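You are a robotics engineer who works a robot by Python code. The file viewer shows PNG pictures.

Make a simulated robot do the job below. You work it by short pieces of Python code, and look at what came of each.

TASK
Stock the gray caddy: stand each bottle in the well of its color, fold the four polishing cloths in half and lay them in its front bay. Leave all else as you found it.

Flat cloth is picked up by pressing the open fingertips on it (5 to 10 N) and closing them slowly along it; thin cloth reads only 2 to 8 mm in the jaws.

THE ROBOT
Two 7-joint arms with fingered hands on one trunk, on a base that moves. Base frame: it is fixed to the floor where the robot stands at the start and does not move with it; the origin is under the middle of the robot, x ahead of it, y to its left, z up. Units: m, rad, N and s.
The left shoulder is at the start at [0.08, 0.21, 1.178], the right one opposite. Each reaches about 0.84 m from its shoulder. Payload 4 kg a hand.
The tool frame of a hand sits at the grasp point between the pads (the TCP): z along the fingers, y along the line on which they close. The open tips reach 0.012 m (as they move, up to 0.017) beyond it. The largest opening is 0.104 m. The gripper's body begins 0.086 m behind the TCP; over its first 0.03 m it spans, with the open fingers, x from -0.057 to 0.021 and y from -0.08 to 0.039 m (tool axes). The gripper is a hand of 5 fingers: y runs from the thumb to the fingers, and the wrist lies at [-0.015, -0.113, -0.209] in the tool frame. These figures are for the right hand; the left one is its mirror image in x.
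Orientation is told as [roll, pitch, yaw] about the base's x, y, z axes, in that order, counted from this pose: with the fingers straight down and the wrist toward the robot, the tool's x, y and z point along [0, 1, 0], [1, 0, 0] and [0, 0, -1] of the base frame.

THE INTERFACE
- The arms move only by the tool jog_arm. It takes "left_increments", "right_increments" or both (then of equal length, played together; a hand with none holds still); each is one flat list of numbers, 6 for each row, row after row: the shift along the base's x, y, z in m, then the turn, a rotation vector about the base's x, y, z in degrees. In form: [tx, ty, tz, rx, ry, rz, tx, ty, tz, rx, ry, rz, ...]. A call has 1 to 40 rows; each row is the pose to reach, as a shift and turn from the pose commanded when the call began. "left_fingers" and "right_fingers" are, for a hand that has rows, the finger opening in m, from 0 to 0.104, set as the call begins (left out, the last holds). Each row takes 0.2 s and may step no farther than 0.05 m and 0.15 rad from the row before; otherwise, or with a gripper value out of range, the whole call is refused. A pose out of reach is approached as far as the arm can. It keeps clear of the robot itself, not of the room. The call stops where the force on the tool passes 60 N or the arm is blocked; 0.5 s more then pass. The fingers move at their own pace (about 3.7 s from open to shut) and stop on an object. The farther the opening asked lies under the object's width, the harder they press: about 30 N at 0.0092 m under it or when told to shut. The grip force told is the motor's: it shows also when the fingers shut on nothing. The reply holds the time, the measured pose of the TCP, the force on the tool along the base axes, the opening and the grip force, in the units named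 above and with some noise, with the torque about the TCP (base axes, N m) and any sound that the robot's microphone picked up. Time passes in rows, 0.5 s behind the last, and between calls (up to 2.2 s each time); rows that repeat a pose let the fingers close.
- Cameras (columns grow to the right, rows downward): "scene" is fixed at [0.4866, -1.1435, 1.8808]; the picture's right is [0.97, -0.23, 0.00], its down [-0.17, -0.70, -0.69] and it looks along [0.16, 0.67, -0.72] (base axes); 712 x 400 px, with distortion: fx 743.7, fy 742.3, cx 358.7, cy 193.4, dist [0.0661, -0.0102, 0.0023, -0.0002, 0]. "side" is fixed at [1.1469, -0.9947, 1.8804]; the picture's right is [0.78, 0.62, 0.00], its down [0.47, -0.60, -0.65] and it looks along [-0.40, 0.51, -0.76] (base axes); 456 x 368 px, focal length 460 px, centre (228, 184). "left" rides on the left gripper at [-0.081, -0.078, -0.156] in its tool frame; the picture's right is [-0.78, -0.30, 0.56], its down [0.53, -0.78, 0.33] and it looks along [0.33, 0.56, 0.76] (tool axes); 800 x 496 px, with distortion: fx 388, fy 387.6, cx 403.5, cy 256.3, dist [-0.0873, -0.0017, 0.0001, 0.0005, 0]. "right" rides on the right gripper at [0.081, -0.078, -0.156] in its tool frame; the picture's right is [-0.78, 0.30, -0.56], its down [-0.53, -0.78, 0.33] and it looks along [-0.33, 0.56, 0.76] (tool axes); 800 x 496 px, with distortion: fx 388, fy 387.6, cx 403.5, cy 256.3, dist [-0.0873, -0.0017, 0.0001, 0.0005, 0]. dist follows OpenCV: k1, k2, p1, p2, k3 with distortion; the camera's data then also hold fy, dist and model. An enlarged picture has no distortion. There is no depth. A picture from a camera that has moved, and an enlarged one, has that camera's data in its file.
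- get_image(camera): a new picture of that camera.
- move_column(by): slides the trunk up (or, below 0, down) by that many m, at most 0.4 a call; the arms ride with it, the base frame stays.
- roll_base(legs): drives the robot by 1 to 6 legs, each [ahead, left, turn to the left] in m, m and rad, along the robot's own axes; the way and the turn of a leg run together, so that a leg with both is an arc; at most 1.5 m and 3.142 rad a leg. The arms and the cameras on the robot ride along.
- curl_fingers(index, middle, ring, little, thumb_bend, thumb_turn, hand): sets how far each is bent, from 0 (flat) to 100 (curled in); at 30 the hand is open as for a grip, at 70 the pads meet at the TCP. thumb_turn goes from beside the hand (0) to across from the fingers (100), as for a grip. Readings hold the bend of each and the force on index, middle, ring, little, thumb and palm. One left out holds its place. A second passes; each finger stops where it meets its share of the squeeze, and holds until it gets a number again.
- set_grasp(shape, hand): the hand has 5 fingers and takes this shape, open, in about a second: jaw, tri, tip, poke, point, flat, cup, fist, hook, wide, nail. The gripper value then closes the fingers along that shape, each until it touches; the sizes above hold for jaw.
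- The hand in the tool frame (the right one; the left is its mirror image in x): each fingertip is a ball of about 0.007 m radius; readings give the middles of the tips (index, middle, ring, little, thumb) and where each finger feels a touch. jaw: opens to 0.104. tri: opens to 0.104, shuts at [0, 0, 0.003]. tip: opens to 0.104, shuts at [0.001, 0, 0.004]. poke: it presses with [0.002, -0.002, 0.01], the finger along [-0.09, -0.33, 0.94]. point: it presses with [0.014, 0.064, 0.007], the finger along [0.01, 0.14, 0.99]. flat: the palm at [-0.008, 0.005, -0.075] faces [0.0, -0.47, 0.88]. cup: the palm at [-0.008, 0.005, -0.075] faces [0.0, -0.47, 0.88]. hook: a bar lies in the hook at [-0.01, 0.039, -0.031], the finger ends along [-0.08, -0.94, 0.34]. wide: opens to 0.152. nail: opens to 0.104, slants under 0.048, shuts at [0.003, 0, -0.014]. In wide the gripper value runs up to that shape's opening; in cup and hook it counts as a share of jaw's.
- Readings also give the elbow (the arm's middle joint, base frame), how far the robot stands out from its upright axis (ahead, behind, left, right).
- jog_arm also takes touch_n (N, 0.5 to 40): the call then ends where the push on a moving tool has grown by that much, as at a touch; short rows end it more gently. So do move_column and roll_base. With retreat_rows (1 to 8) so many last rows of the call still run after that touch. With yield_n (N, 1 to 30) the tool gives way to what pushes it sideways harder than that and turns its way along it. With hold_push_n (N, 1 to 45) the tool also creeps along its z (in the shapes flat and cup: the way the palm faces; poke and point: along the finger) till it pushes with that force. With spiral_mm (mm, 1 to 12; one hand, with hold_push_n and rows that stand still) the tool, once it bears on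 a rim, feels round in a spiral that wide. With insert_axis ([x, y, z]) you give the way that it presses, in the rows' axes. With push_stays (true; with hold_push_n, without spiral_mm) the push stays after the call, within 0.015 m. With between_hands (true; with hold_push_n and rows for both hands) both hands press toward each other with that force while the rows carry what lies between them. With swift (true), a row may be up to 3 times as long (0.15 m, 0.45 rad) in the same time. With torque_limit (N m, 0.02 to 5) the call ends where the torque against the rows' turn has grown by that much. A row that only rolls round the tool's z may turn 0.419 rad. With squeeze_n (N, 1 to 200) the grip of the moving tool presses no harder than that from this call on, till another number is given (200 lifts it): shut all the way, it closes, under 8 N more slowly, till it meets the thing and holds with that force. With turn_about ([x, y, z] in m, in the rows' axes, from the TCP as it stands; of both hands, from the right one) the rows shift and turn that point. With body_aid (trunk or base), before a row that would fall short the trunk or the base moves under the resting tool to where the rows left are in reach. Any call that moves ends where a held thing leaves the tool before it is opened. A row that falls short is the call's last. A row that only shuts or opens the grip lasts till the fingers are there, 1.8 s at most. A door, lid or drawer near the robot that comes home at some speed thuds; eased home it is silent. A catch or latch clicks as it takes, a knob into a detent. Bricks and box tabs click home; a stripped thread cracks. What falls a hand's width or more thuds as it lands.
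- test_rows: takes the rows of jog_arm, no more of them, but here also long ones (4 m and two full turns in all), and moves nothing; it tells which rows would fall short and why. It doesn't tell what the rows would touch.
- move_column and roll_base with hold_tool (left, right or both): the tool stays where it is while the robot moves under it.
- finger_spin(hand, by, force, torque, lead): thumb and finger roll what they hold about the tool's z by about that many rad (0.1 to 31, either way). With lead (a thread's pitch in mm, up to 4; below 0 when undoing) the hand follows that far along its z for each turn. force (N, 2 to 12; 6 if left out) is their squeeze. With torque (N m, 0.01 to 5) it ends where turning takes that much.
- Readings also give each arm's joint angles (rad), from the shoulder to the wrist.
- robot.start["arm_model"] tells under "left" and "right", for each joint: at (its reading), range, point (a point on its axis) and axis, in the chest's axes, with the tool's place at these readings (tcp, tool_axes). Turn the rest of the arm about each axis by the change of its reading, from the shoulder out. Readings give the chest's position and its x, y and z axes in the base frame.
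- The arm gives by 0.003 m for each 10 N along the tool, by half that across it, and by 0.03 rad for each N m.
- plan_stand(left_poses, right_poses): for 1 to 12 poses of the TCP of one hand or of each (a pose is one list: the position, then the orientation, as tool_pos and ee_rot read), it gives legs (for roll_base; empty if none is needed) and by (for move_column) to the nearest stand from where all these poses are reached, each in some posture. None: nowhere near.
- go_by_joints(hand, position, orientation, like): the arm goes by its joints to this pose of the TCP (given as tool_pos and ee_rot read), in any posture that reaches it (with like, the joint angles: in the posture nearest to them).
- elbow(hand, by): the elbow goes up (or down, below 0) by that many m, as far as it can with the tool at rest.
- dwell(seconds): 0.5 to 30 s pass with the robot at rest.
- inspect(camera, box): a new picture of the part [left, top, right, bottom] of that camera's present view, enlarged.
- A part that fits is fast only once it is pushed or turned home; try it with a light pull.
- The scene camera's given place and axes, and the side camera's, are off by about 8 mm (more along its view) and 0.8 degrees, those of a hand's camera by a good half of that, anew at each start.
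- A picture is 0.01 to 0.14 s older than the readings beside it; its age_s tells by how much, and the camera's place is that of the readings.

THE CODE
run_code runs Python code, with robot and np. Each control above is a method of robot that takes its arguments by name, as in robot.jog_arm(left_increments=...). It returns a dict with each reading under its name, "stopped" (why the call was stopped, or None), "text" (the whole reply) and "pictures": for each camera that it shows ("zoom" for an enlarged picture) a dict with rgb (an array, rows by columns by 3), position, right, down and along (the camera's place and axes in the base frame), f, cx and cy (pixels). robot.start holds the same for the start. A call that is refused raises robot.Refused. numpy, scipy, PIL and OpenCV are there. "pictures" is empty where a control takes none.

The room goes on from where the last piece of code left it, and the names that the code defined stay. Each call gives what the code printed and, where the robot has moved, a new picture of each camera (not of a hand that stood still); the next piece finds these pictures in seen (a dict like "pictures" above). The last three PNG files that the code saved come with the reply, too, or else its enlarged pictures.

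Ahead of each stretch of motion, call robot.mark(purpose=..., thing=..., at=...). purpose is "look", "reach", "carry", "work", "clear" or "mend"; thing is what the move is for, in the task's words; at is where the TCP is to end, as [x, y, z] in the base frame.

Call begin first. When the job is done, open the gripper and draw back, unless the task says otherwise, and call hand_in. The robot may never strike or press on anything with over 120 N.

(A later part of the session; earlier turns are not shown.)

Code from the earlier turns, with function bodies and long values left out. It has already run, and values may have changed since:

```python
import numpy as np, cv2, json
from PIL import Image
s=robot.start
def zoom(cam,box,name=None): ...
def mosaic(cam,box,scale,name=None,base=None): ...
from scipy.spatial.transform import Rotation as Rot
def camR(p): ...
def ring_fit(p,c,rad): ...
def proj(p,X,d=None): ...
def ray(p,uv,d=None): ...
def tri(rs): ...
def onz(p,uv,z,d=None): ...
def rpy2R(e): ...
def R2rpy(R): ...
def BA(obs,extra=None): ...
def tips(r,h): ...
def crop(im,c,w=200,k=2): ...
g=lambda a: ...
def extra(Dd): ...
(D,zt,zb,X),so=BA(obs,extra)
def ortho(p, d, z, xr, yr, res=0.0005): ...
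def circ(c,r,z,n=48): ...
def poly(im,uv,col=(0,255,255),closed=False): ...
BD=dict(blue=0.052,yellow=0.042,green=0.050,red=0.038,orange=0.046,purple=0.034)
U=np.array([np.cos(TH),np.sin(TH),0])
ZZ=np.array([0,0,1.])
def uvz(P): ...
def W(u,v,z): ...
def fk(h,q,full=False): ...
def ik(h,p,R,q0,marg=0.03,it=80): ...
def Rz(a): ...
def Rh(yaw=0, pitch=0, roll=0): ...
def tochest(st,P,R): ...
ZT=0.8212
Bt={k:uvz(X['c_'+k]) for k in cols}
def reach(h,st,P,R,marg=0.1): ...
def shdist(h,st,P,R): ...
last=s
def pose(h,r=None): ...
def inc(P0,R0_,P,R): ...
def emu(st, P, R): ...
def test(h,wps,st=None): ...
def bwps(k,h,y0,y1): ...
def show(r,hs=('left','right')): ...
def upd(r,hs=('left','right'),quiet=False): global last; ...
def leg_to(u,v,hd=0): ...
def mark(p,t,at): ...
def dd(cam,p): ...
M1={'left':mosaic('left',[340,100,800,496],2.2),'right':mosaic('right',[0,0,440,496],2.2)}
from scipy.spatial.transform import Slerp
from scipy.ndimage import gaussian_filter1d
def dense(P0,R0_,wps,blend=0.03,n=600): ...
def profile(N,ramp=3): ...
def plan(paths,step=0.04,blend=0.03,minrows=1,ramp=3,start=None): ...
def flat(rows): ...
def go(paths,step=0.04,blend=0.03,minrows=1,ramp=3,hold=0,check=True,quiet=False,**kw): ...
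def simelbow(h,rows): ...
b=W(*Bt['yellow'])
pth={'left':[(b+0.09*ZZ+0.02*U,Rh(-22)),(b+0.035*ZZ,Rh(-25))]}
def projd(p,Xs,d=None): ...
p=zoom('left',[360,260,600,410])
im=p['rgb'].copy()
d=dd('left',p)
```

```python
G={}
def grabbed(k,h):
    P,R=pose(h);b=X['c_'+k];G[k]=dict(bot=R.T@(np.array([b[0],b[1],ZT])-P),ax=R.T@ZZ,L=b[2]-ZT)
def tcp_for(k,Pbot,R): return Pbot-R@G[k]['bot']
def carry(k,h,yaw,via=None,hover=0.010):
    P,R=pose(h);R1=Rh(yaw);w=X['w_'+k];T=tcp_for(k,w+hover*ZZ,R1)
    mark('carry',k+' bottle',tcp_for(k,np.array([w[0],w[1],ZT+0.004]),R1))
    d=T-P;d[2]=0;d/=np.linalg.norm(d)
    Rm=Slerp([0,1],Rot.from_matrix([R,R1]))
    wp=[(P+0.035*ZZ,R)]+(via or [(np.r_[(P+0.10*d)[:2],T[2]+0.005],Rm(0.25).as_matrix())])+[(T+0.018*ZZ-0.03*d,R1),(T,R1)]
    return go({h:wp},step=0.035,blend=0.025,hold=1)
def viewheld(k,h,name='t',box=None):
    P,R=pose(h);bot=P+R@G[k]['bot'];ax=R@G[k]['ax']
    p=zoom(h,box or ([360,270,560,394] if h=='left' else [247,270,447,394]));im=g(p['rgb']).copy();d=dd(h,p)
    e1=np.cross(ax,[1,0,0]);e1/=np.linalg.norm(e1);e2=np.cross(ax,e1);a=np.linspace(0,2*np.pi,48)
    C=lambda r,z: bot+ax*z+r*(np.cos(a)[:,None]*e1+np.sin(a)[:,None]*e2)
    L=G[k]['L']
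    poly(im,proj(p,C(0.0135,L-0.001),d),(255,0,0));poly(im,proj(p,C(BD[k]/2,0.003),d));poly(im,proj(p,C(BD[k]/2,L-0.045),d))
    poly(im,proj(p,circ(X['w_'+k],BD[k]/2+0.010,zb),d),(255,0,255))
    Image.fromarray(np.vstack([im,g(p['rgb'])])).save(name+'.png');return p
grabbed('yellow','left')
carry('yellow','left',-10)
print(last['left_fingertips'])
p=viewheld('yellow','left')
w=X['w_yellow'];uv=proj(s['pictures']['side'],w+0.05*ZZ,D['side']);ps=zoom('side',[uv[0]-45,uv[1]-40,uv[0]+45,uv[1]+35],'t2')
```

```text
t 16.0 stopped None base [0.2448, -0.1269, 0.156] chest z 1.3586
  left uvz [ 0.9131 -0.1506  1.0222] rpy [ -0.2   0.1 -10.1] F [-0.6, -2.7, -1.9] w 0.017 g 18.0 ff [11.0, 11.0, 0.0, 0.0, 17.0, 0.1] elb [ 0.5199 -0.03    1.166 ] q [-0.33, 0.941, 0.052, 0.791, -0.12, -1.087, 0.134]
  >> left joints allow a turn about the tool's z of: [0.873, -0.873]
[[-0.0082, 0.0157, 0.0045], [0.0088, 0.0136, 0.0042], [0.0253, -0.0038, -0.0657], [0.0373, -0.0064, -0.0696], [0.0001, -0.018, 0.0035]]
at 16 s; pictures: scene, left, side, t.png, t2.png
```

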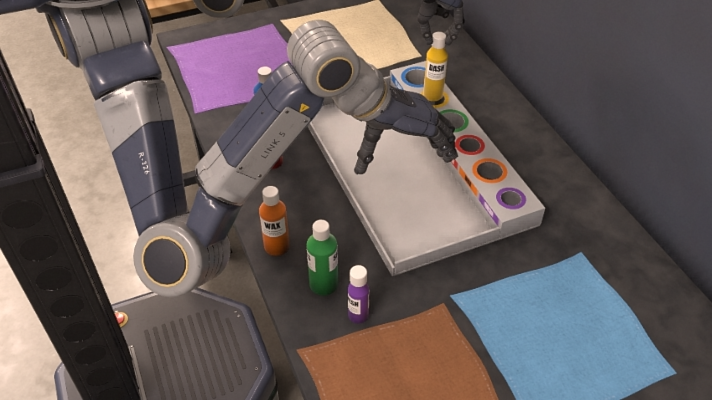

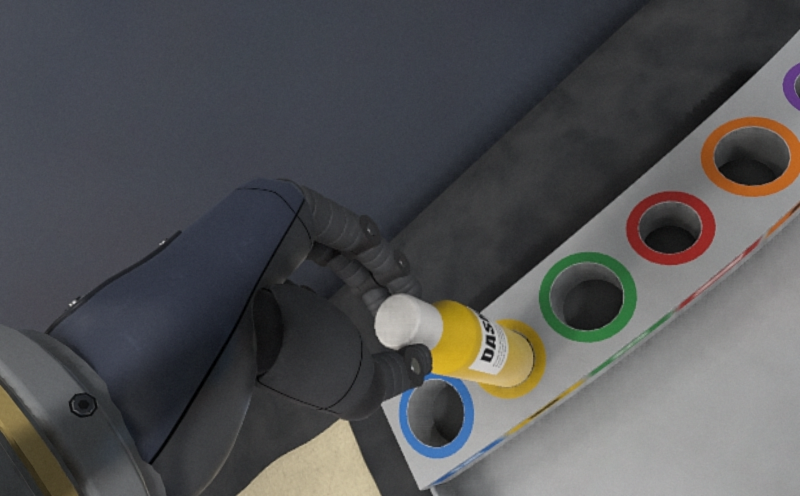

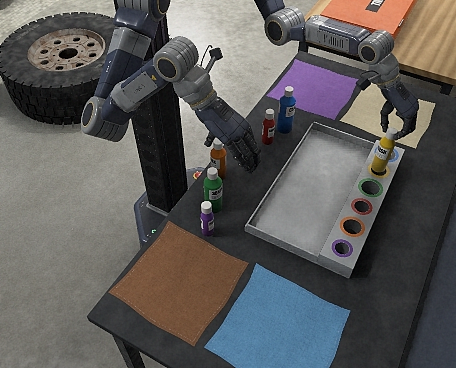

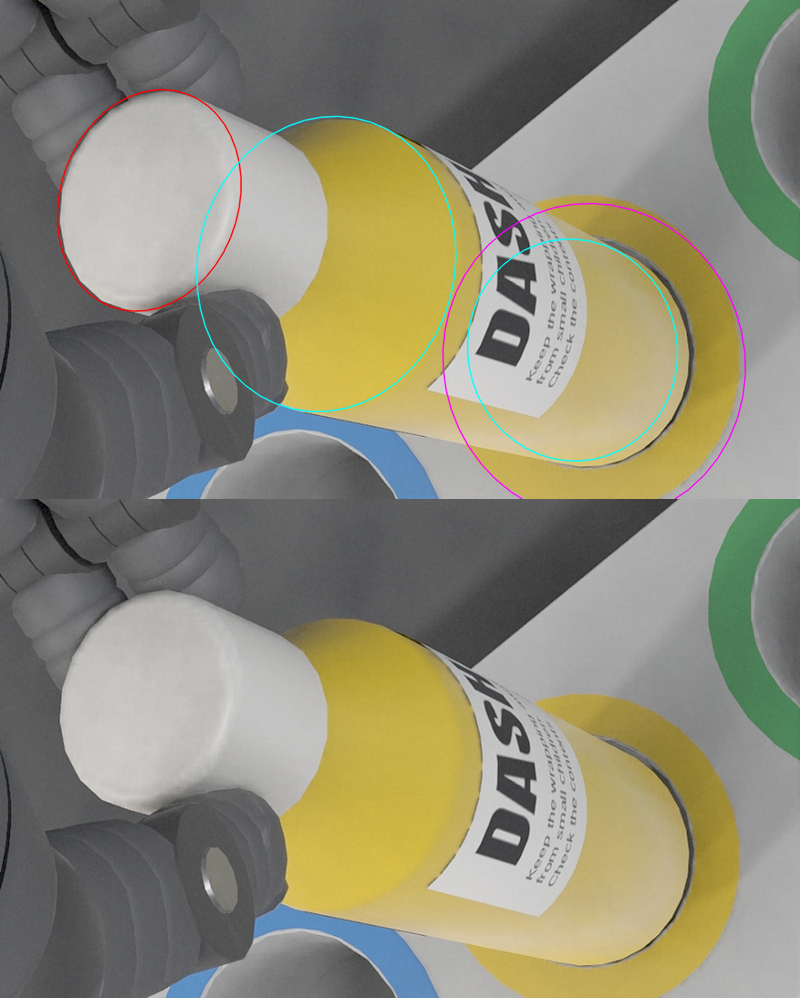

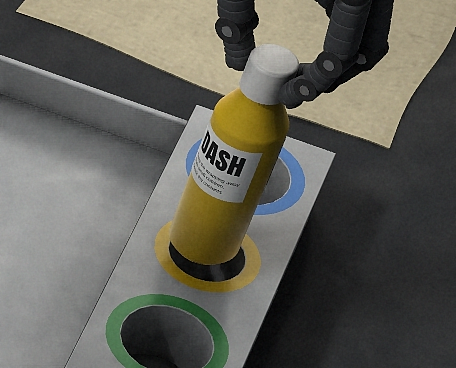

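```python
from scipy.ndimage import map_coordinates
def edge_search(lab,uv,nrm,rng):
    t=np.arange(-rng,rng+0.01,0.5);tg=np.stack([-nrm[:,1],nrm[:,0]],1);prof=0
    for o in(-2,0,2):
        P=uv[:,None]+nrm[:,None]*t[None,:,None]+tg[:,None]*o
        prof=prof+np.stack([map_coordinates(lab[...,c],[P[...,1],P[...,0]],order=1,mode='nearest') for c in range(3)],-1)/3
    gr=np.linalg.norm(gaussian_filter1d(prof,2,axis=1,order=1),axis=2)
    H,Wd=lab.shape[:2];ok=(uv[:,0]>rng)&(uv[:,0]<Wd-rng)&(uv[:,1]>rng)&(uv[:,1]<H-rng)
    gr[~ok]=0
    return t,gr
def fit_edges(p,model,x0,span,rng=30,stepm=0.0004):
    # model(x)-> uv,nrm ; grid search on 2 params, then polish
    lab=cv2.cvtColor(g(p['rgb']),cv2.COLOR_RGB2LAB).astype(np.float32)
    x=np.array(x0,float)
    for sp,stp in((span,stepm),(0.0006,0.0001)):
        uv,nrm=model(x);t,gr=edge_search(lab,uv,nrm,rng);gr=np.minimum(gr,4.0)**0.5+0.05*np.minimum(gr,20)
        J=np.stack([((model(x+e*1e-3)[0]-uv)*nrm).sum(1)/1e-3 for e in np.eye(2)],1)
        a=np.arange(-sp,sp+1e-9,stp);A=np.stack(np.meshgrid(a,a),-1).reshape(-1,2)
        off=A@J.T;idx=np.clip(np.round((off-t[0])/0.5).astype(int),0,len(t)-1)
        sc=gr[np.arange(len(uv))[None],idx].mean(1);x=x+A[sc.argmax()]
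    return x
def circ_edges(p,d,c,r,a,e1=np.array([1.,0,0]),e2=np.array([0,1.,0])):
    f=lambda a,r:proj(p,c+r*(np.cos(a)[:,None]*e1+np.sin(a)[:,None]*e2),d)
    uv=f(a,r);tg=f(a+0.01,r)-uv;n=np.stack([tg[:,1],-tg[:,0]],1);n/=np.linalg.norm(n,axis=1,keepdims=True)
    n*=np.sign(((f(a,r*1.05)-uv)*n).sum(1))[:,None];return uv,n
def measure(k,h,name='t',wells=None):
    P,R=pose(h);bot=P+R@G[k]['bot'];ax=R@G[k]['ax'];L=G[k]['L'];r=BD[k]/2
    p=zoom(h,[365,275,580,408] if h=='left' else [227,275,442,408]);d=dd(h,p);cp=p['position']+d[:3]
    az=np.arctan2(*(cp-bot)[1::-1]);top0=bot+ax*(L-0.001)
    xt=fit_edges(p,lambda x:circ_edges(p,d,top0+np.r_[x,0],0.0135,az+np.pi+np.linspace(-1.3,1.3,40)),[0,0],0.002)
    top=top0+np.r_[xt,0]
    def body(x):
        b0=bot+np.r_[x,0];a_=(top-b0)/np.linalg.norm(top-b0)
        v=cp-b0;v-=a_*(v@a_);dist=np.linalg.norm(v);e1=v/dist;e2=np.cross(a_,e1);al=np.arccos(r/dist)
        uv,n=circ_edges(p,d,b0+a_*0.004,r,np.linspace(-al,al,50),e1,e2);UV=[uv];N=[n]
        for z in np.linspace(0.006,L-0.05,22):
            u_,n_=circ_edges(p,d,b0+a_*z,r,np.array([-al,al]),e1,e2);UV.append(u_);N.append(n_)
        return np.vstack(UV),np.vstack(N)
    xb=fit_edges(p,body,[0,0],0.005,rng=30)
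    w=X['w_'+k]
    ring=lambda x:circ_edges(p,d,w+np.r_[x,0],r+0.010,az+np.linspace(-2.0,2.0,70))
    xw=fit_edges(p,ring,[0,0],0.003,rng=18)
    im=g(p['rgb']).copy()
    for uv,c in((body(xb)[0],(0,255,255)),(ring(xw)[0],(255,0,255)),(circ_edges(p,d,top,0.0135,np.linspace(0,6.28,40))[0],(255,0,0))):
        for q in uv: cv2.circle(im,(int(round(q[0])),int(round(q[1]))),1,c,-1)
    Image.fromarray(im).save(name+'.png')
    b1=bot+np.r_[xb,0];w1=w+np.r_[xw,0];a1=(top-b1)/np.linalg.norm(top-b1)
    print(k,'top shift',uvz(np.r_[xt,0])*1e3,'bottom shift',uvz(np.r_[xb,0])*1e3,'well shift',uvz(np.r_[xw,0])*1e3,'tilt deg',np.degrees(uvz(a1)[:2]),'bottom-well mm',uvz(b1-w1)*1e3)
    return b1,a1,w1
b1,a1,w1=measure('yellow','left')
```

```text
yellow top shift [-0.4591 -0.3304  0.    ] bottom shift [-2.1487 -1.3722  0.    ] well shift [1.7422 0.1213 0.    ] tilt deg [0.7142 0.7418] bottom-well mm [-4.3195 -2.4613  9.8414]
at 16 s; pictures: t.png
```

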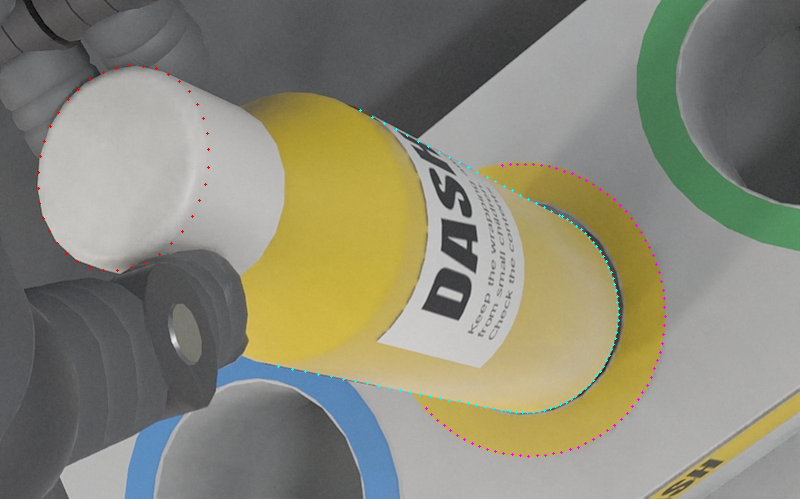

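```python
p=M1['left'];d=dd('left',p);im=cv2.resize(g(p['rgb'])[220:470,500:900],None,fx=3,fy=3,interpolation=cv2.INTER_CUBIC)
for k in('orange','red','purple'):
    for z,c in((0.8215,(255,0,0)),(0.8255,(0,255,0)),(0.8315,(0,255,255))):
        uv=(proj(p,circ(X['w_'+k],BD[k]/2+0.0015,z,40),d)-[500,220]+0.5)*3-0.5
        for q in uv: cv2.circle(im,(int(q[0]),int(q[1])),1,c,-1)
Image.fromarray(im).save('t.png')
```

```text
at 16 s; pictures: t.png
```

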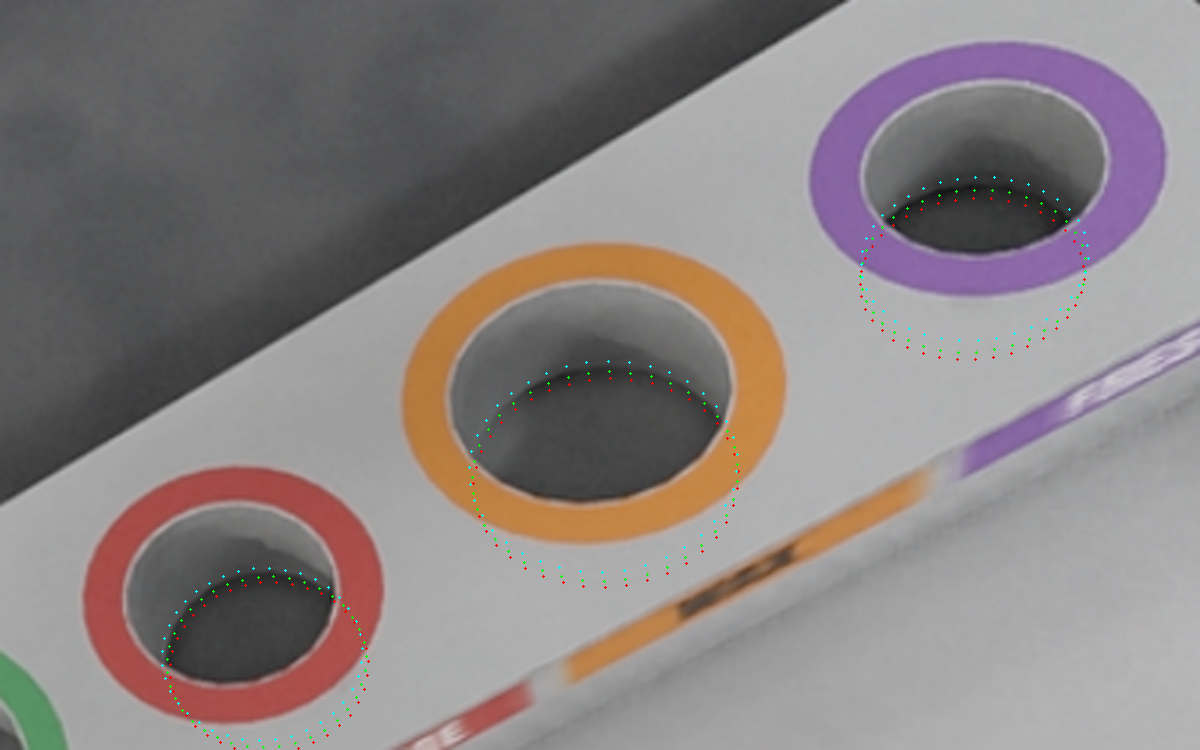

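```python
ZF=0.8265
def insert_rows(h,b1,a1,w1):
    P,R=pose(h);rv=np.cross(a1,ZZ);dR=Rot.from_rotvec(rv).as_matrix()
    base=dR@(P-b1)+np.r_[w1[:2],0]   # TCP when the foot is at z=0 over the well
    z0=b1[2];rows=[]
    for f,z in((0.6,z0-0.002),(1,z0-0.004),(1,zb+0.003),(1,zb),(1,zb-0.003)):
        T=base+z*ZZ-P;T[:2]*=f;rows.append(np.r_[T,np.degrees(rv)*f])
    for z in list(np.linspace(zb-0.008,ZF+0.004,8))+[ZF+0.002,ZF+0.0005,ZF-0.001]:
        rows.append(np.r_[base+z*ZZ-P,np.degrees(rv)])
    return np.array(rows)
def insert(k,h,b1,a1,w1):
    z0=pose(h)[0][2]
    r=upd(robot.jog_arm(**flat({h:insert_rows(h,b1,a1,w1)}),touch_n=7),(h,))
    zf=b1[2]+pose(h)[0][2]-z0;print('foot z',zf,r[h+'_fingertips']);return zf
insert('yellow','left',b1,a1,w1)
p=zoom('left',[365,275,580,408],'t')
```

```text
t 19.5 stopped None base [0.2448, -0.1269, 0.156] chest z 1.3587
  left uvz [ 0.916  -0.1498  0.9682] rpy [  0.6  -0.5 -10.1] F [0.8, -0.7, -0.9] w 0.0168 g 17.4 ff [10.1, 9.6, 0.0, 0.0, 17.2, 0.0] elb [ 0.5153 -0.0273  1.159 ] q [-0.326, 0.911, 0.042, 0.656, -0.141, -0.918, 0.162]
  >> left joints allow a turn about the tool's z of: [0.698, -0.698]
foot z 0.8273067131579332 [[-0.0092, 0.0156, 0.0039], [0.0088, 0.0143, 0.0041], [0.0253, -0.0038, -0.0657], [0.0373, -0.0064, -0.0696], [0.0007, -0.018, 0.0031]]
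at 20 s; pictures: scene, left, side, t.png
```

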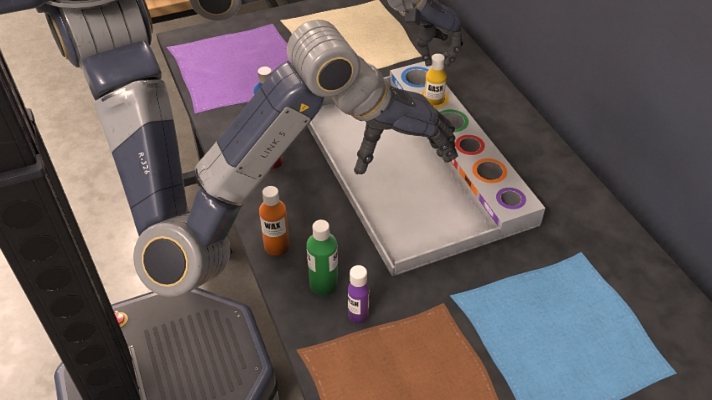

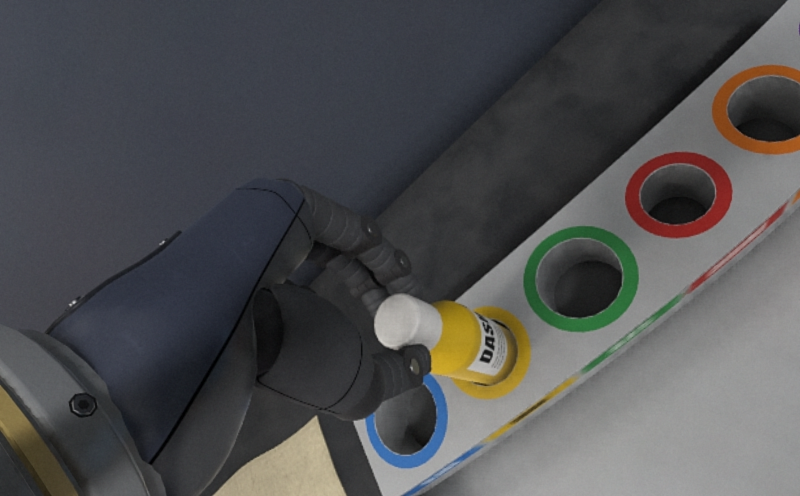

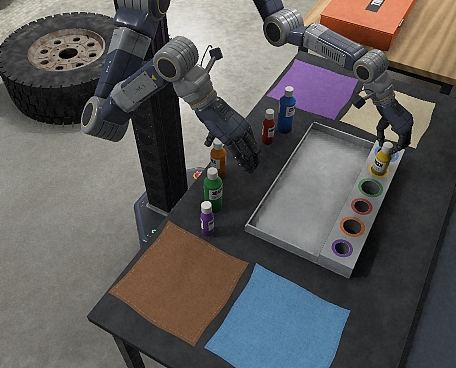

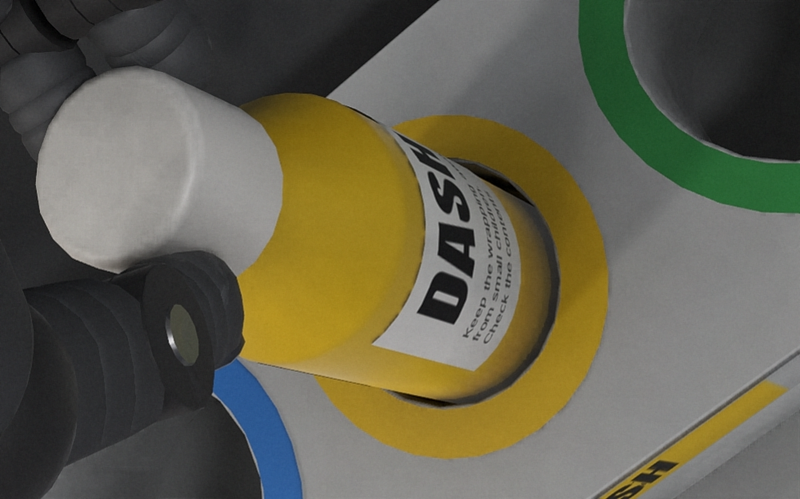

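```python
def release(k,h):
    P,R=pose(h);mark('clear',k+' bottle',P+0.04*ZZ)
    return upd(robot.jog_arm(**{h+'_increments':[0]*6,h+'_fingers':0.046}),(h,),quiet=True)
def reach_path(k,h,yaw,zt_=None,lift=True):
    P,R=pose(h);b=X['c_'+k];R1=Rh(yaw);z=zt_ or max(P[2]+0.05,b[2]+0.05)
    return ([(np.r_[P[:2],z],R)] if lift else [])+[(np.r_[b[:2],z],R1),(b-0.0078*ZZ,R1)]
def grip(k,h):
    r=upd(robot.jog_arm(**{h+'_increments':[0]*12,h+'_fingers':0.0},squeeze_n=18),(h,));print(r[h+'_fingertips']);grabbed(k,h)
def approach(k,h,wps,other=None,**kw):
    mark('reach',k+' bottle',X['c_'+k]-0.0078*ZZ)
    r=go({h:wps,**(other or {})},step=0.035,blend=0.02,ramp=4,**kw)
    e=pose(h)[0]-wps[-1][0];print('err mm',uvz(e)*1e3)
    assert r['stopped'] is None and np.linalg.norm(e)<0.004
release('yellow','left')
approach('blue','left',reach_path('blue','left',-10,1.04))
grip('blue','left')
```

```text
t 25.1 stopped None base [0.2448, -0.1269, 0.156] chest z 1.3587
  left uvz [ 0.5755 -0.074   0.9822] rpy [ 0.2 -0.1 -9.9] F [-0.1, -1.3, 0.3] w 0.0456 g 0.1 ff [0.0, 0.0, 0.0, 0.0, 0.0, 0.0] elb [0.2188 0.0869 1.073 ] q [-0.443, -0.248, -0.035, 2.157, -0.201, -1.29, 0.295]
  >> left joints allow a turn about the tool's z of: [1.571, -1.047]
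err mm [-0.9203 -0.0849  0.9474]
t 27.2 stopped None base [0.2448, -0.1269, 0.156] chest z 1.3587
  left uvz [ 0.5761 -0.0736  0.9818] rpy [ 0.2 -0.1 -9.9] F [0.5, -0.6, -0.5] w 0.0174 g 14.9 ff [7.5, 5.0, 0.0, 0.0, 12.9, 0.0] elb [0.2188 0.0869 1.073 ] q [-0.443, -0.25, -0.033, 2.157, -0.199, -1.286, 0.293]
  >> left joints allow a turn about the tool's z of: [1.571, -1.047]
[[-0.0099, 0.0163, 0.004], [0.0091, 0.015, 0.0038], [0.0238, -0.0071, -0.062], [0.0363, -0.008, -0.0676], [0.0, -0.0184, 0.003]]
at 27 s; pictures: scene, left, side
```

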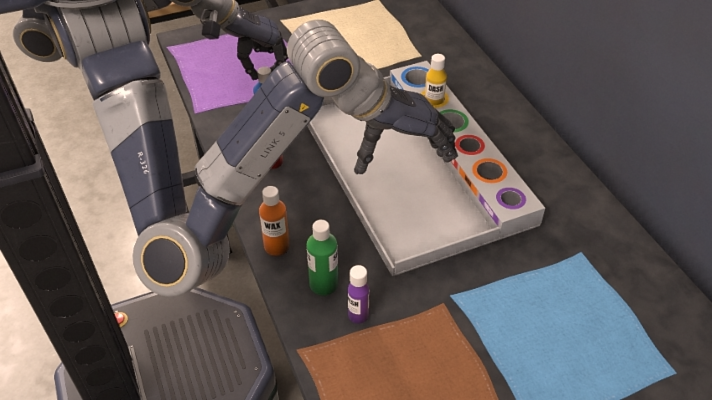

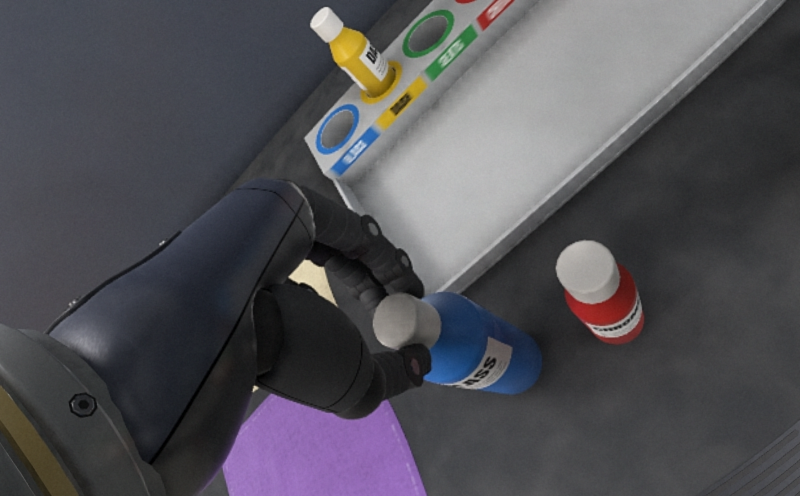

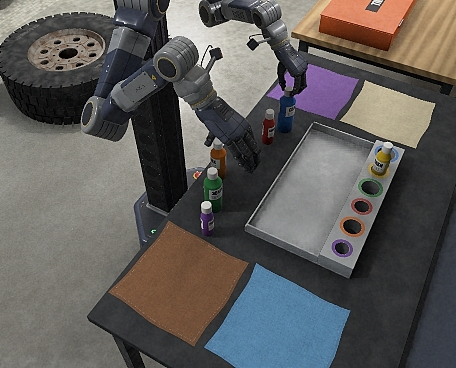

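```python
carry('blue','left',-10)
b1,a1,w1=measure('blue','left')
```

```text
t 30.4 stopped None base [0.2448, -0.1269, 0.156] chest z 1.3592
  left uvz [ 0.9137 -0.0736  1.0422] rpy [  0.    0.  -10.1] F [0.1, -0.7, -5.1] w 0.0166 g 18.3 ff [9.8, 6.9, 0.0, 0.0, 16.0, 0.0] elb [ 0.5179 -0.0054  1.156 ] q [-0.222, 0.895, 0.122, 0.942, -0.063, -1.185, -0.056]
  >> left joints allow a turn about the tool's z of: [1.047, -1.222]
blue top shift [ 0.1652 -0.2296  0.    ] bottom shift [-0.3209  2.3827  0.    ] well shift [1.0996 0.53   0.    ] tilt deg [ 0.3098 -0.7477] bottom-well mm [-1.336   1.2034 10.0886]
at 30 s; pictures: scene, left, side, t.png
```

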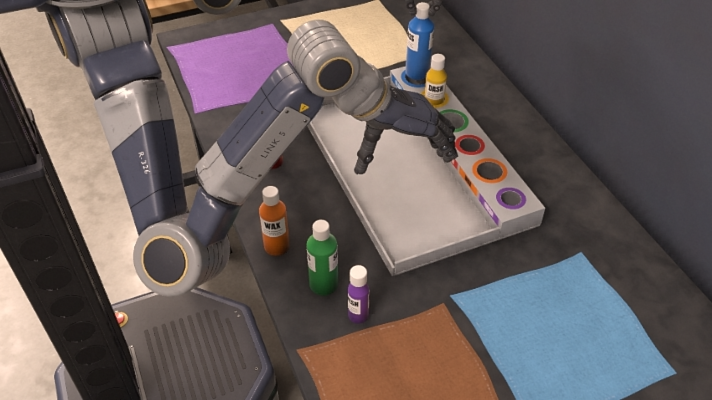

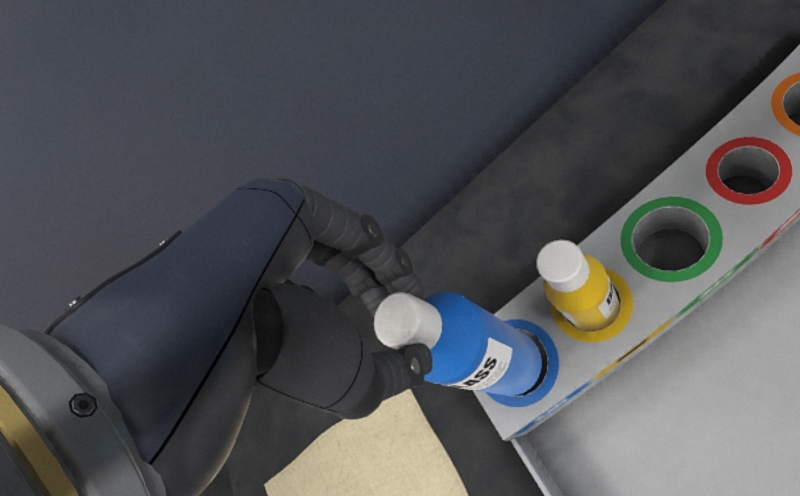

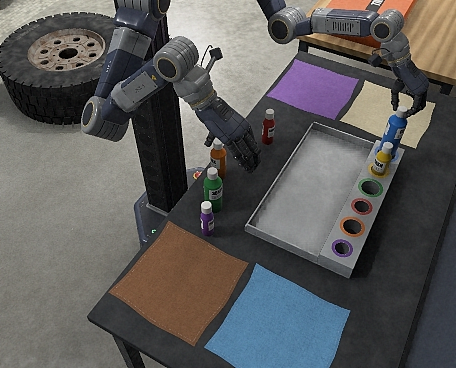

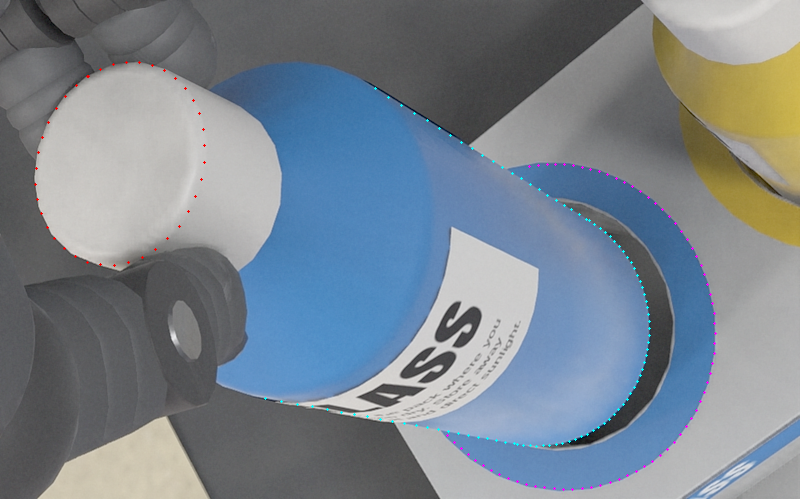

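```python
zf=insert('blue','left',b1,a1,w1)
p=zoom('left',[365,275,580,408],'t')
```

```text
t 33.7 stopped None base [0.2448, -0.1269, 0.156] chest z 1.3592
  left uvz [ 0.9149 -0.0728  0.9877] rpy [ -0.5  -0.5 -10.1] F [-0.5, -0.7, 0.5] w 0.0165 g 18.1 ff [11.0, 7.3, 0.0, 0.0, 17.0, 0.0] elb [ 0.5075 -0.0006  1.144 ] q [-0.215, 0.84, 0.127, 0.848, -0.045, -1.028, -0.063]
  >> left joints allow a turn about the tool's z of: [0.873, -1.222]
foot z 0.8271010382752315 [[-0.0099, 0.0163, 0.004], [0.0083, 0.0149, 0.0041], [0.0247, -0.0039, -0.0661], [0.0367, -0.0056, -0.0709], [0.0, -0.0184, 0.003]]
at 34 s; pictures: scene, left, side, t.png
```

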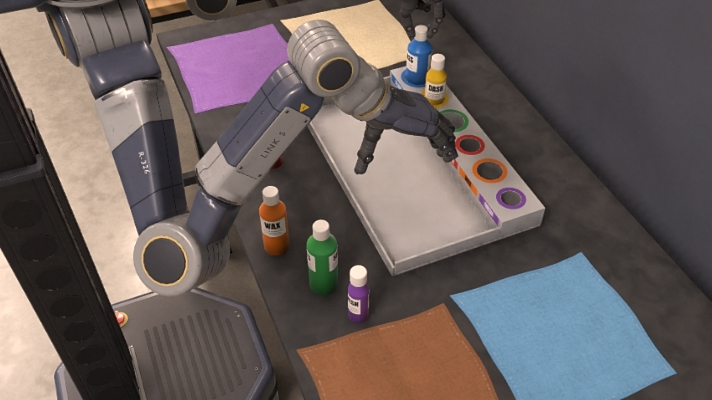

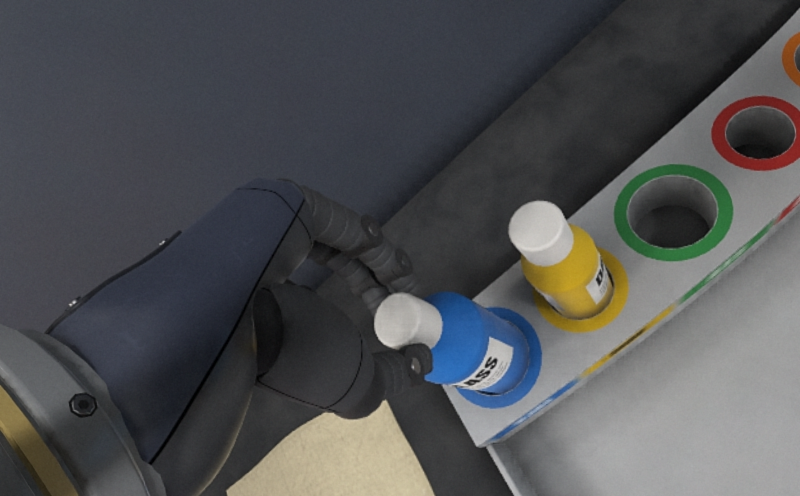

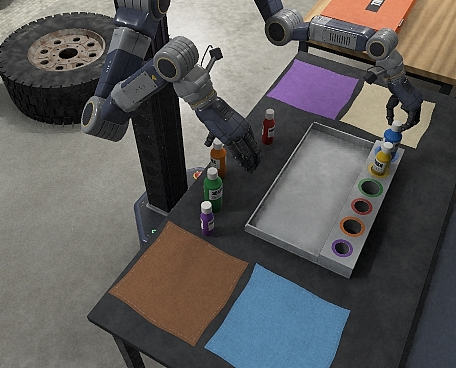

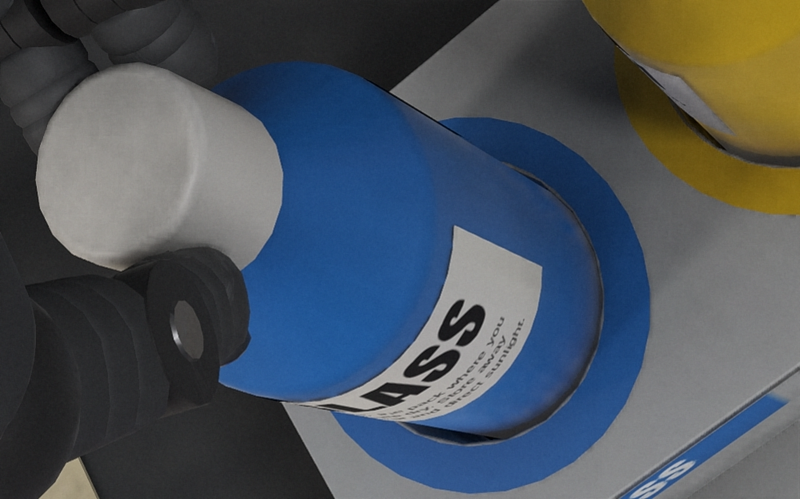

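```python
release('blue','left')
mark('reach','green bottle',X['c_green']-0.0078*ZZ)
upd(robot.set_grasp(shape='tri',hand='right'),quiet=True)
P,R=pose('left')
lp=[(P+0.05*ZZ,R),(W(0.80,0.0,1.05),Rh(-5)),(W(0.62,0.20,1.03),Rh(0))]
rp=reach_path('green','right',0,1.04,lift=False)
simelbow('right',plan({'right':rp}))
approach('green','right',rp,other={'left':lp},right_fingers=0.046)
print(last['right_grip_width'])
grip('green','right')
```

```text
[ 0.6273 -0.545   1.1527] [ 0.3076 -0.5839  1.145 ] [ 1.47  0.82 -0.93  2.03  0.92 -1.7   0.03] 0.0
[ 0.6124 -0.5338  1.1341] [ 0.2917 -0.5631  1.1265] [ 1.54  0.72 -0.99  2.1   0.87 -1.69 -0.  ] 0.0001
[ 0.5901 -0.5169  1.1062] [ 0.2687 -0.5196  1.0989] [ 1.68  0.55 -1.1   2.19  0.77 -1.68 -0.09] 0.0
[ 0.5678 -0.5001  1.0783] [ 0.2619 -0.4409  1.0693] [ 1.87  0.28 -1.22  2.26  0.6  -1.71 -0.29] 0.0002
[ 0.5461 -0.4837  1.0497] [ 0.3051 -0.3064  1.0663] [ 1.87 -0.18 -1.02  2.31  0.34 -1.77 -0.75] 0.0
[ 0.5373 -0.4772  1.0126] [ 0.3248 -0.2404  1.0907] [ 1.85 -0.42 -0.86  2.26  0.25 -1.66 -1.03] 0.0
[ 0.5372 -0.4771  0.9863] [ 0.3272 -0.2238  1.0997] [ 1.83 -0.48 -0.78  2.2   0.25 -1.57 -1.12] 0.0
[ 0.5372 -0.4771  0.9732] [ 0.328  -0.2183  1.1031] [ 1.82 -0.5  -0.75  2.17  0.26 -1.53 -1.16] 0.0
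t 40.4 stopped None base [0.2448, -0.1269, 0.156] chest z 1.3589
  right uvz [ 0.5362 -0.4753  0.9742] rpy [ 0.   0.1 -0. ] F [1.1, -2.0, -0.7] w 0.0456 g 0.0 ff [0.0, 0.1, 0.0, 0.0, 0.0, 0.1] elb [ 0.2863 -0.2392  1.091 ] q [1.534, -0.41, -0.567, 2.18, 0.333, -1.485, -1.014]
  left uvz [0.6201 0.2004 1.0294] rpy [-0.3 -0.3  0. ] F [-0.4, -1.5, 0.2] w 0.0459 g 0.1 ff [0.0, 0.1, 0.1, 0.0, 0.0, 0.0] elb [0.3336 0.0449 1.06  ] q [0.26, 0.157, 0.48, 2.004, 0.36, -1.639, -0.63]
  >> left joints allow a turn about the tool's z of: [0.698, -4.189] | right joints allow a turn about the tool's z of: [1.92, -1.047]
err mm [-0.9797  1.8153  1.0368]
0.0456
t 42.5 stopped None base [0.2448, -0.1269, 0.156] chest z 1.3588
  right uvz [ 0.5363 -0.4754  0.9738] rpy [ 0.   0.1 -0. ] F [1.4, -1.9, -0.7] w 0.0186 g 14.4 ff [4.9, 7.3, 0.0, 0.0, 11.6, 0.0] elb [ 0.2864 -0.2382  1.091 ] q [1.534, -0.412, -0.567, 2.178, 0.333, -1.484, -1.016]
  >> right joints allow a turn about the tool's z of: [1.92, -1.047]
[[0.0092, 0.0128, 0.0035], [-0.0079, 0.0175, 0.0034], [-0.0255, -0.0076, -0.0614], [-0.0363, -0.0073, -0.068], [0.0, -0.0183, 0.0039]]
at 43 s; pictures: scene, right, left, side
```

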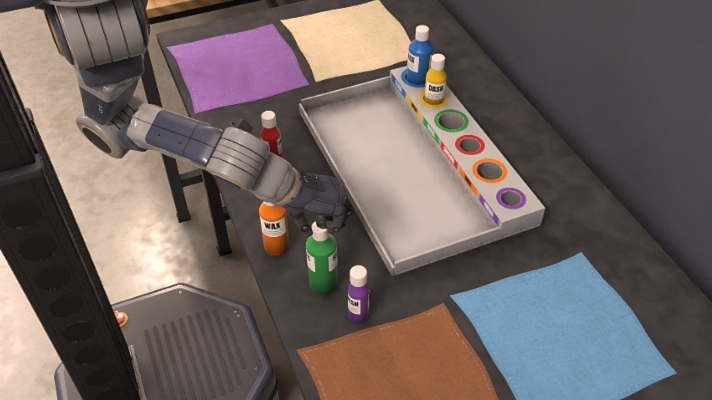

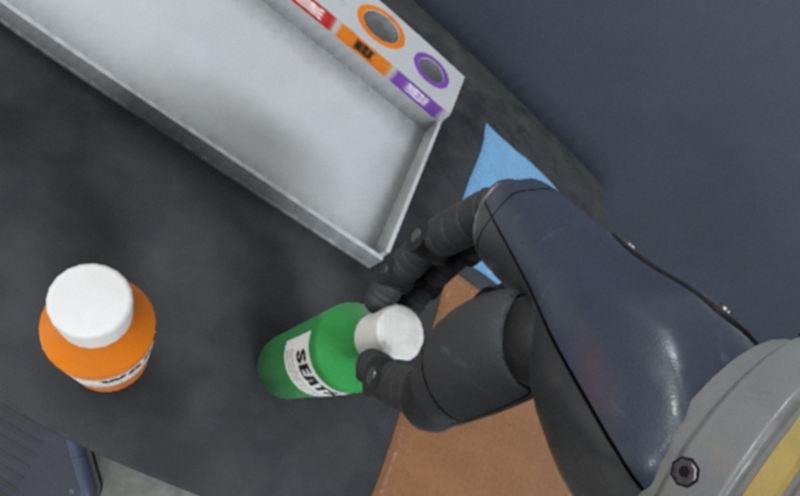

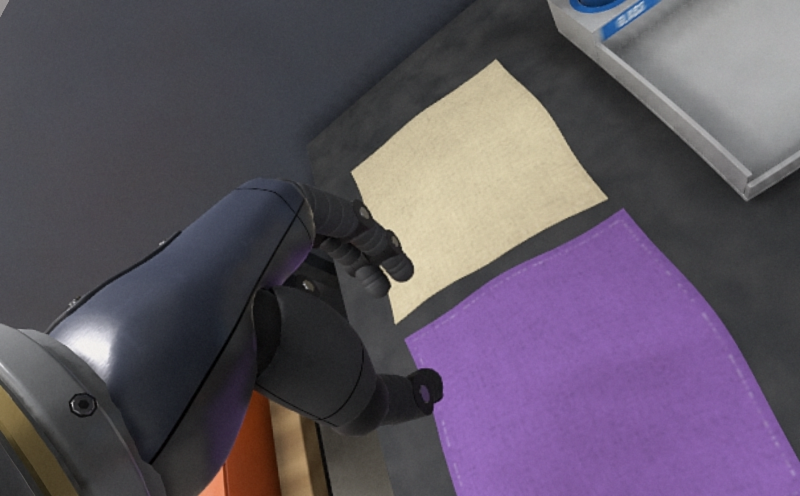

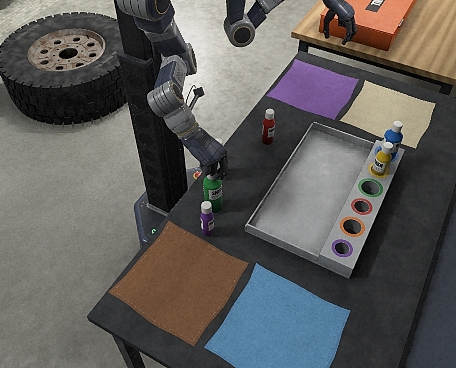

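```python
carry('green','right',5)
print(last['right_fingertips'])
b1,a1,w1=measure('green','right')
```

```text
t 46.3 stopped None base [0.2448, -0.1269, 0.156] chest z 1.3586
  right uvz [ 0.912  -0.2281  1.0343] rpy [-0.2 -0.1  5. ] F [0.8, -0.9, -3.1] w 0.0173 g 17.3 ff [6.2, 9.4, 0.0, 0.1, 15.6, 0.1] elb [ 0.5506 -0.42    1.197 ] q [0.119, 1.044, -0.904, 0.909, 0.44, -1.108, 0.522]
  >> right joints allow a turn about the tool's z of: [1.047, -1.047]
[[0.0092, 0.0128, 0.0035], [-0.009, 0.0173, 0.0041], [-0.0255, -0.0054, -0.0647], [-0.0367, -0.0072, -0.07], [0.0001, -0.0175, 0.0024]]
green top shift [-0.3861 -2.3687  0.    ] bottom shift [-1.1683  0.2917  0.    ] well shift [0.8218 0.0687 0.    ] tilt deg [ 0.0342 -0.7515] bottom-well mm [-1.6523 -0.6623 10.2282]
at 46 s; pictures: scene, right, side, t.png
```

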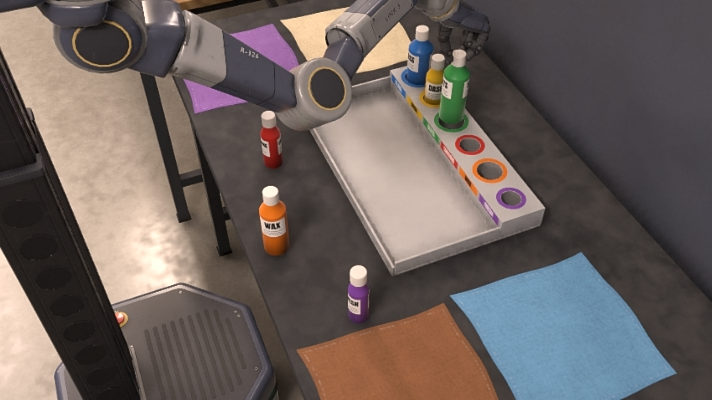

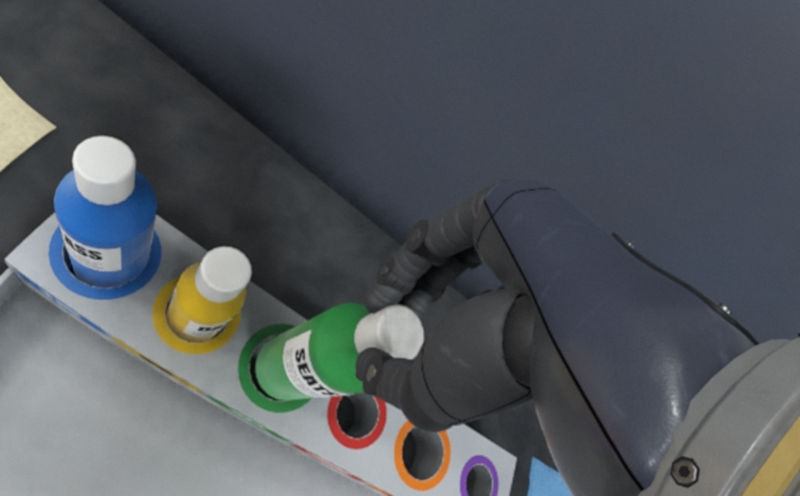

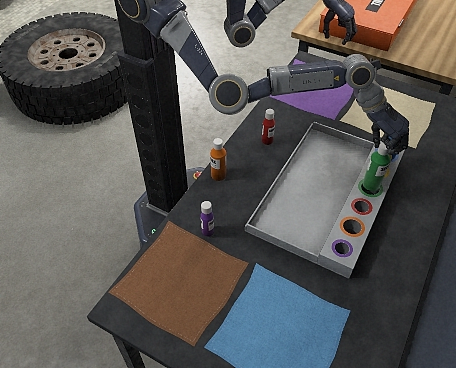

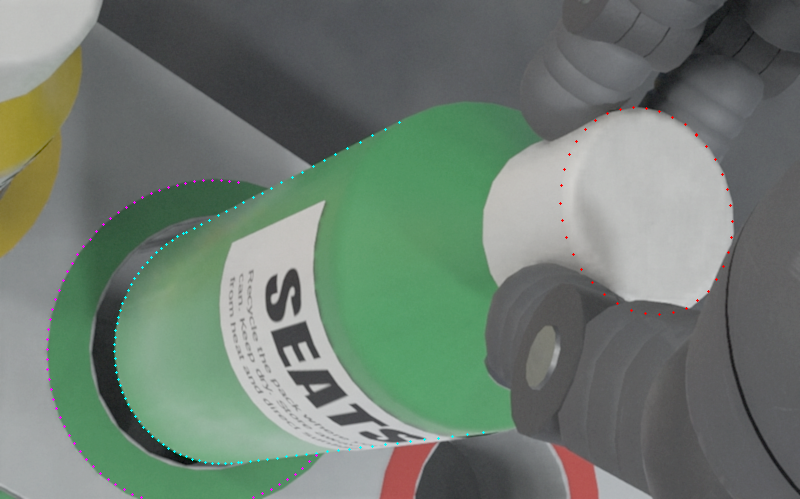

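```python
zf=insert('green','right',b1,a1,w1)
p=zoom('right',[227,275,442,408],'t')
```

```text
t 49.8 stopped None base [0.2448, -0.1269, 0.156] chest z 1.3587
  right uvz [ 0.9147 -0.2251  0.9793] rpy [-0.9 -0.2  5. ] F [-0.6, 0.0, 0.5] w 0.0173 g 17.8 ff [5.7, 10.3, 0.0, 0.0, 16.0, 0.0] elb [ 0.5436 -0.4068  1.184 ] q [0.072, 0.99, -0.909, 0.778, 0.394, -0.963, 0.532]
  >> right joints allow a turn about the tool's z of: [0.873, -0.873]
foot z 0.826712833850924 [[0.0092, 0.0132, 0.0029], [-0.009, 0.0173, 0.0041], [-0.0255, -0.0054, -0.0647], [-0.0367, -0.0072, -0.07], [0.0001, -0.0175, 0.0024]]
at 50 s; pictures: scene, right, side, t.png
```

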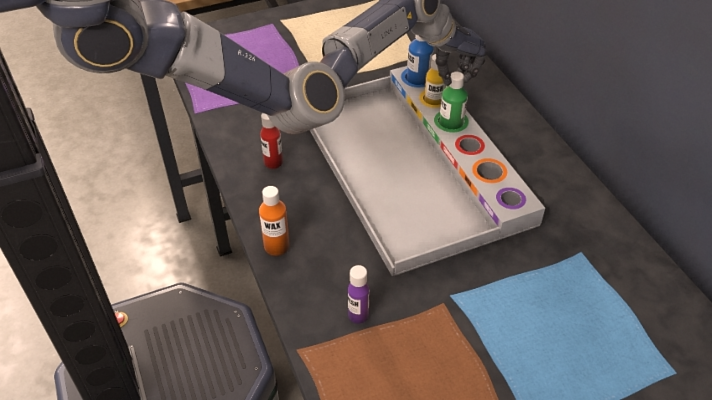

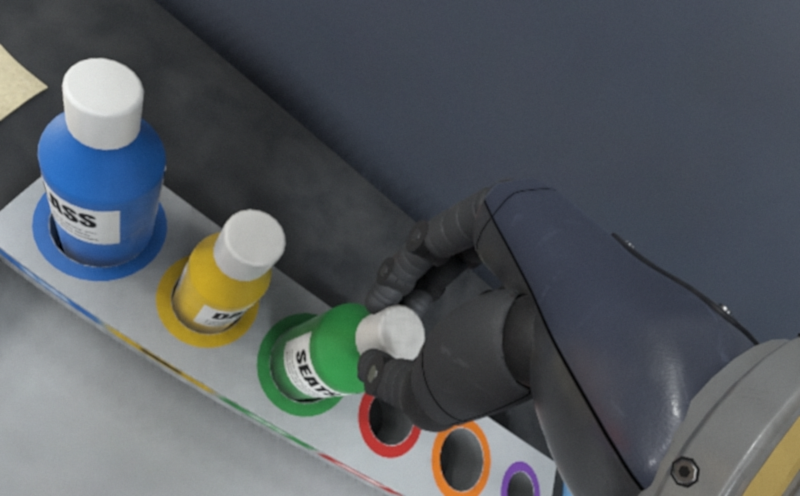

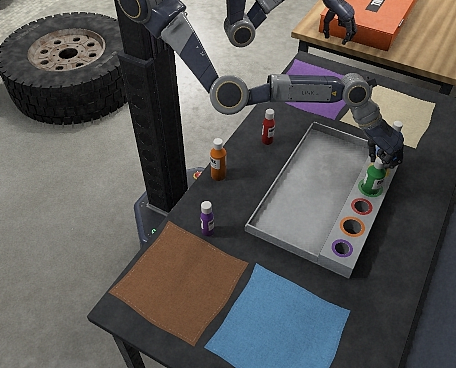

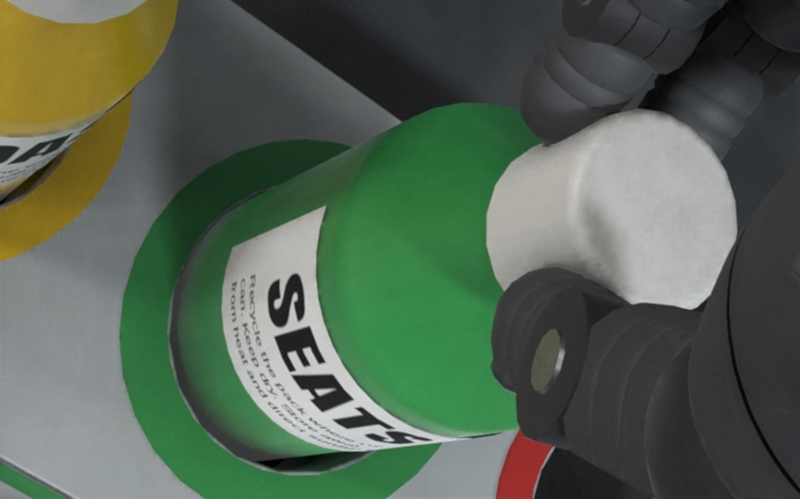

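```python
def grip(k,h):
    P,R=pose(h);top0=X['c_'+k]-0.001*ZZ
    p=zoom(h,[365,275,580,408] if h=='left' else [227,275,442,408]);d=dd(h,p);cp=p['position']+d[:3];az=np.arctan2(*(cp-top0)[1::-1])
    xt=fit_edges(p,lambda x:circ_edges(p,d,top0+np.r_[x,0],0.0135,az+np.pi+np.linspace(-1.5,1.5,40)),[0,0],0.002)
    X['c_'+k]=X['c_'+k]+np.r_[xt,0]
    e=X['c_'+k]-0.0078*ZZ-P;print('cap shift',uvz(np.r_[xt,0])*1e3,'corr',uvz(e)*1e3)
    if np.linalg.norm(e)<0.0008: e=e*0
    r=upd(robot.jog_arm(**{h+'_increments':[float(a) for a in np.r_[e,0,0,0]]*9,h+'_fingers':0.0},squeeze_n=18),(h,));print(r[h+'_fingertips']);grabbed(k,h)
release('green','right')
approach('red','right',reach_path('red','right',15,1.03))
grip('red','right')
```

```text
t 55.3 stopped None base [0.2448, -0.1269, 0.156] chest z 1.3583
  right uvz [ 0.5515 -0.1555  0.9423] rpy [ 0.2  0.  15.2] F [0.5, -0.5, 0.1] w 0.0469 g 0.0 ff [0.0, 0.0, 0.1, 0.1, 0.0, 0.0] elb [ 0.366  -0.4832  1.086 ] q [0.901, 0.401, -2.087, 1.946, -0.195, -1.379, 1.025]
  >> right joints allow a turn about the tool's z of: [2.967, -1.222]
err mm [-1.1497  0.2433  0.1954]
cap shift [ 1.4848 -1.4578  0.    ] corr [ 2.6345 -1.7011 -0.1954]
t 57.6 stopped None base [0.2448, -0.1269, 0.156] chest z 1.3584
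  right uvz [ 0.5548 -0.1572  0.9426] rpy [ 0.2  0.  15.2] F [-0.7, -0.2, -0.5] w 0.0187 g 13.1 ff [5.1, 6.3, 0.1, 0.0, 11.7, 0.0] elb [ 0.3669 -0.4842  1.087 ] q [0.902, 0.407, -2.077, 1.944, -0.187, -1.372, 1.016]
  >> right joints allow a turn about the tool's z of: [2.967, -1.222]
[[0.0094, 0.0137, 0.0027], [-0.0088, 0.0132, 0.0041], [-0.025, -0.0076, -0.0598], [-0.0355, -0.0074, -0.0677], [0.0009, -0.0199, 0.0033]]
at 58 s; pictures: scene, right, side, 132_zoom.png
```

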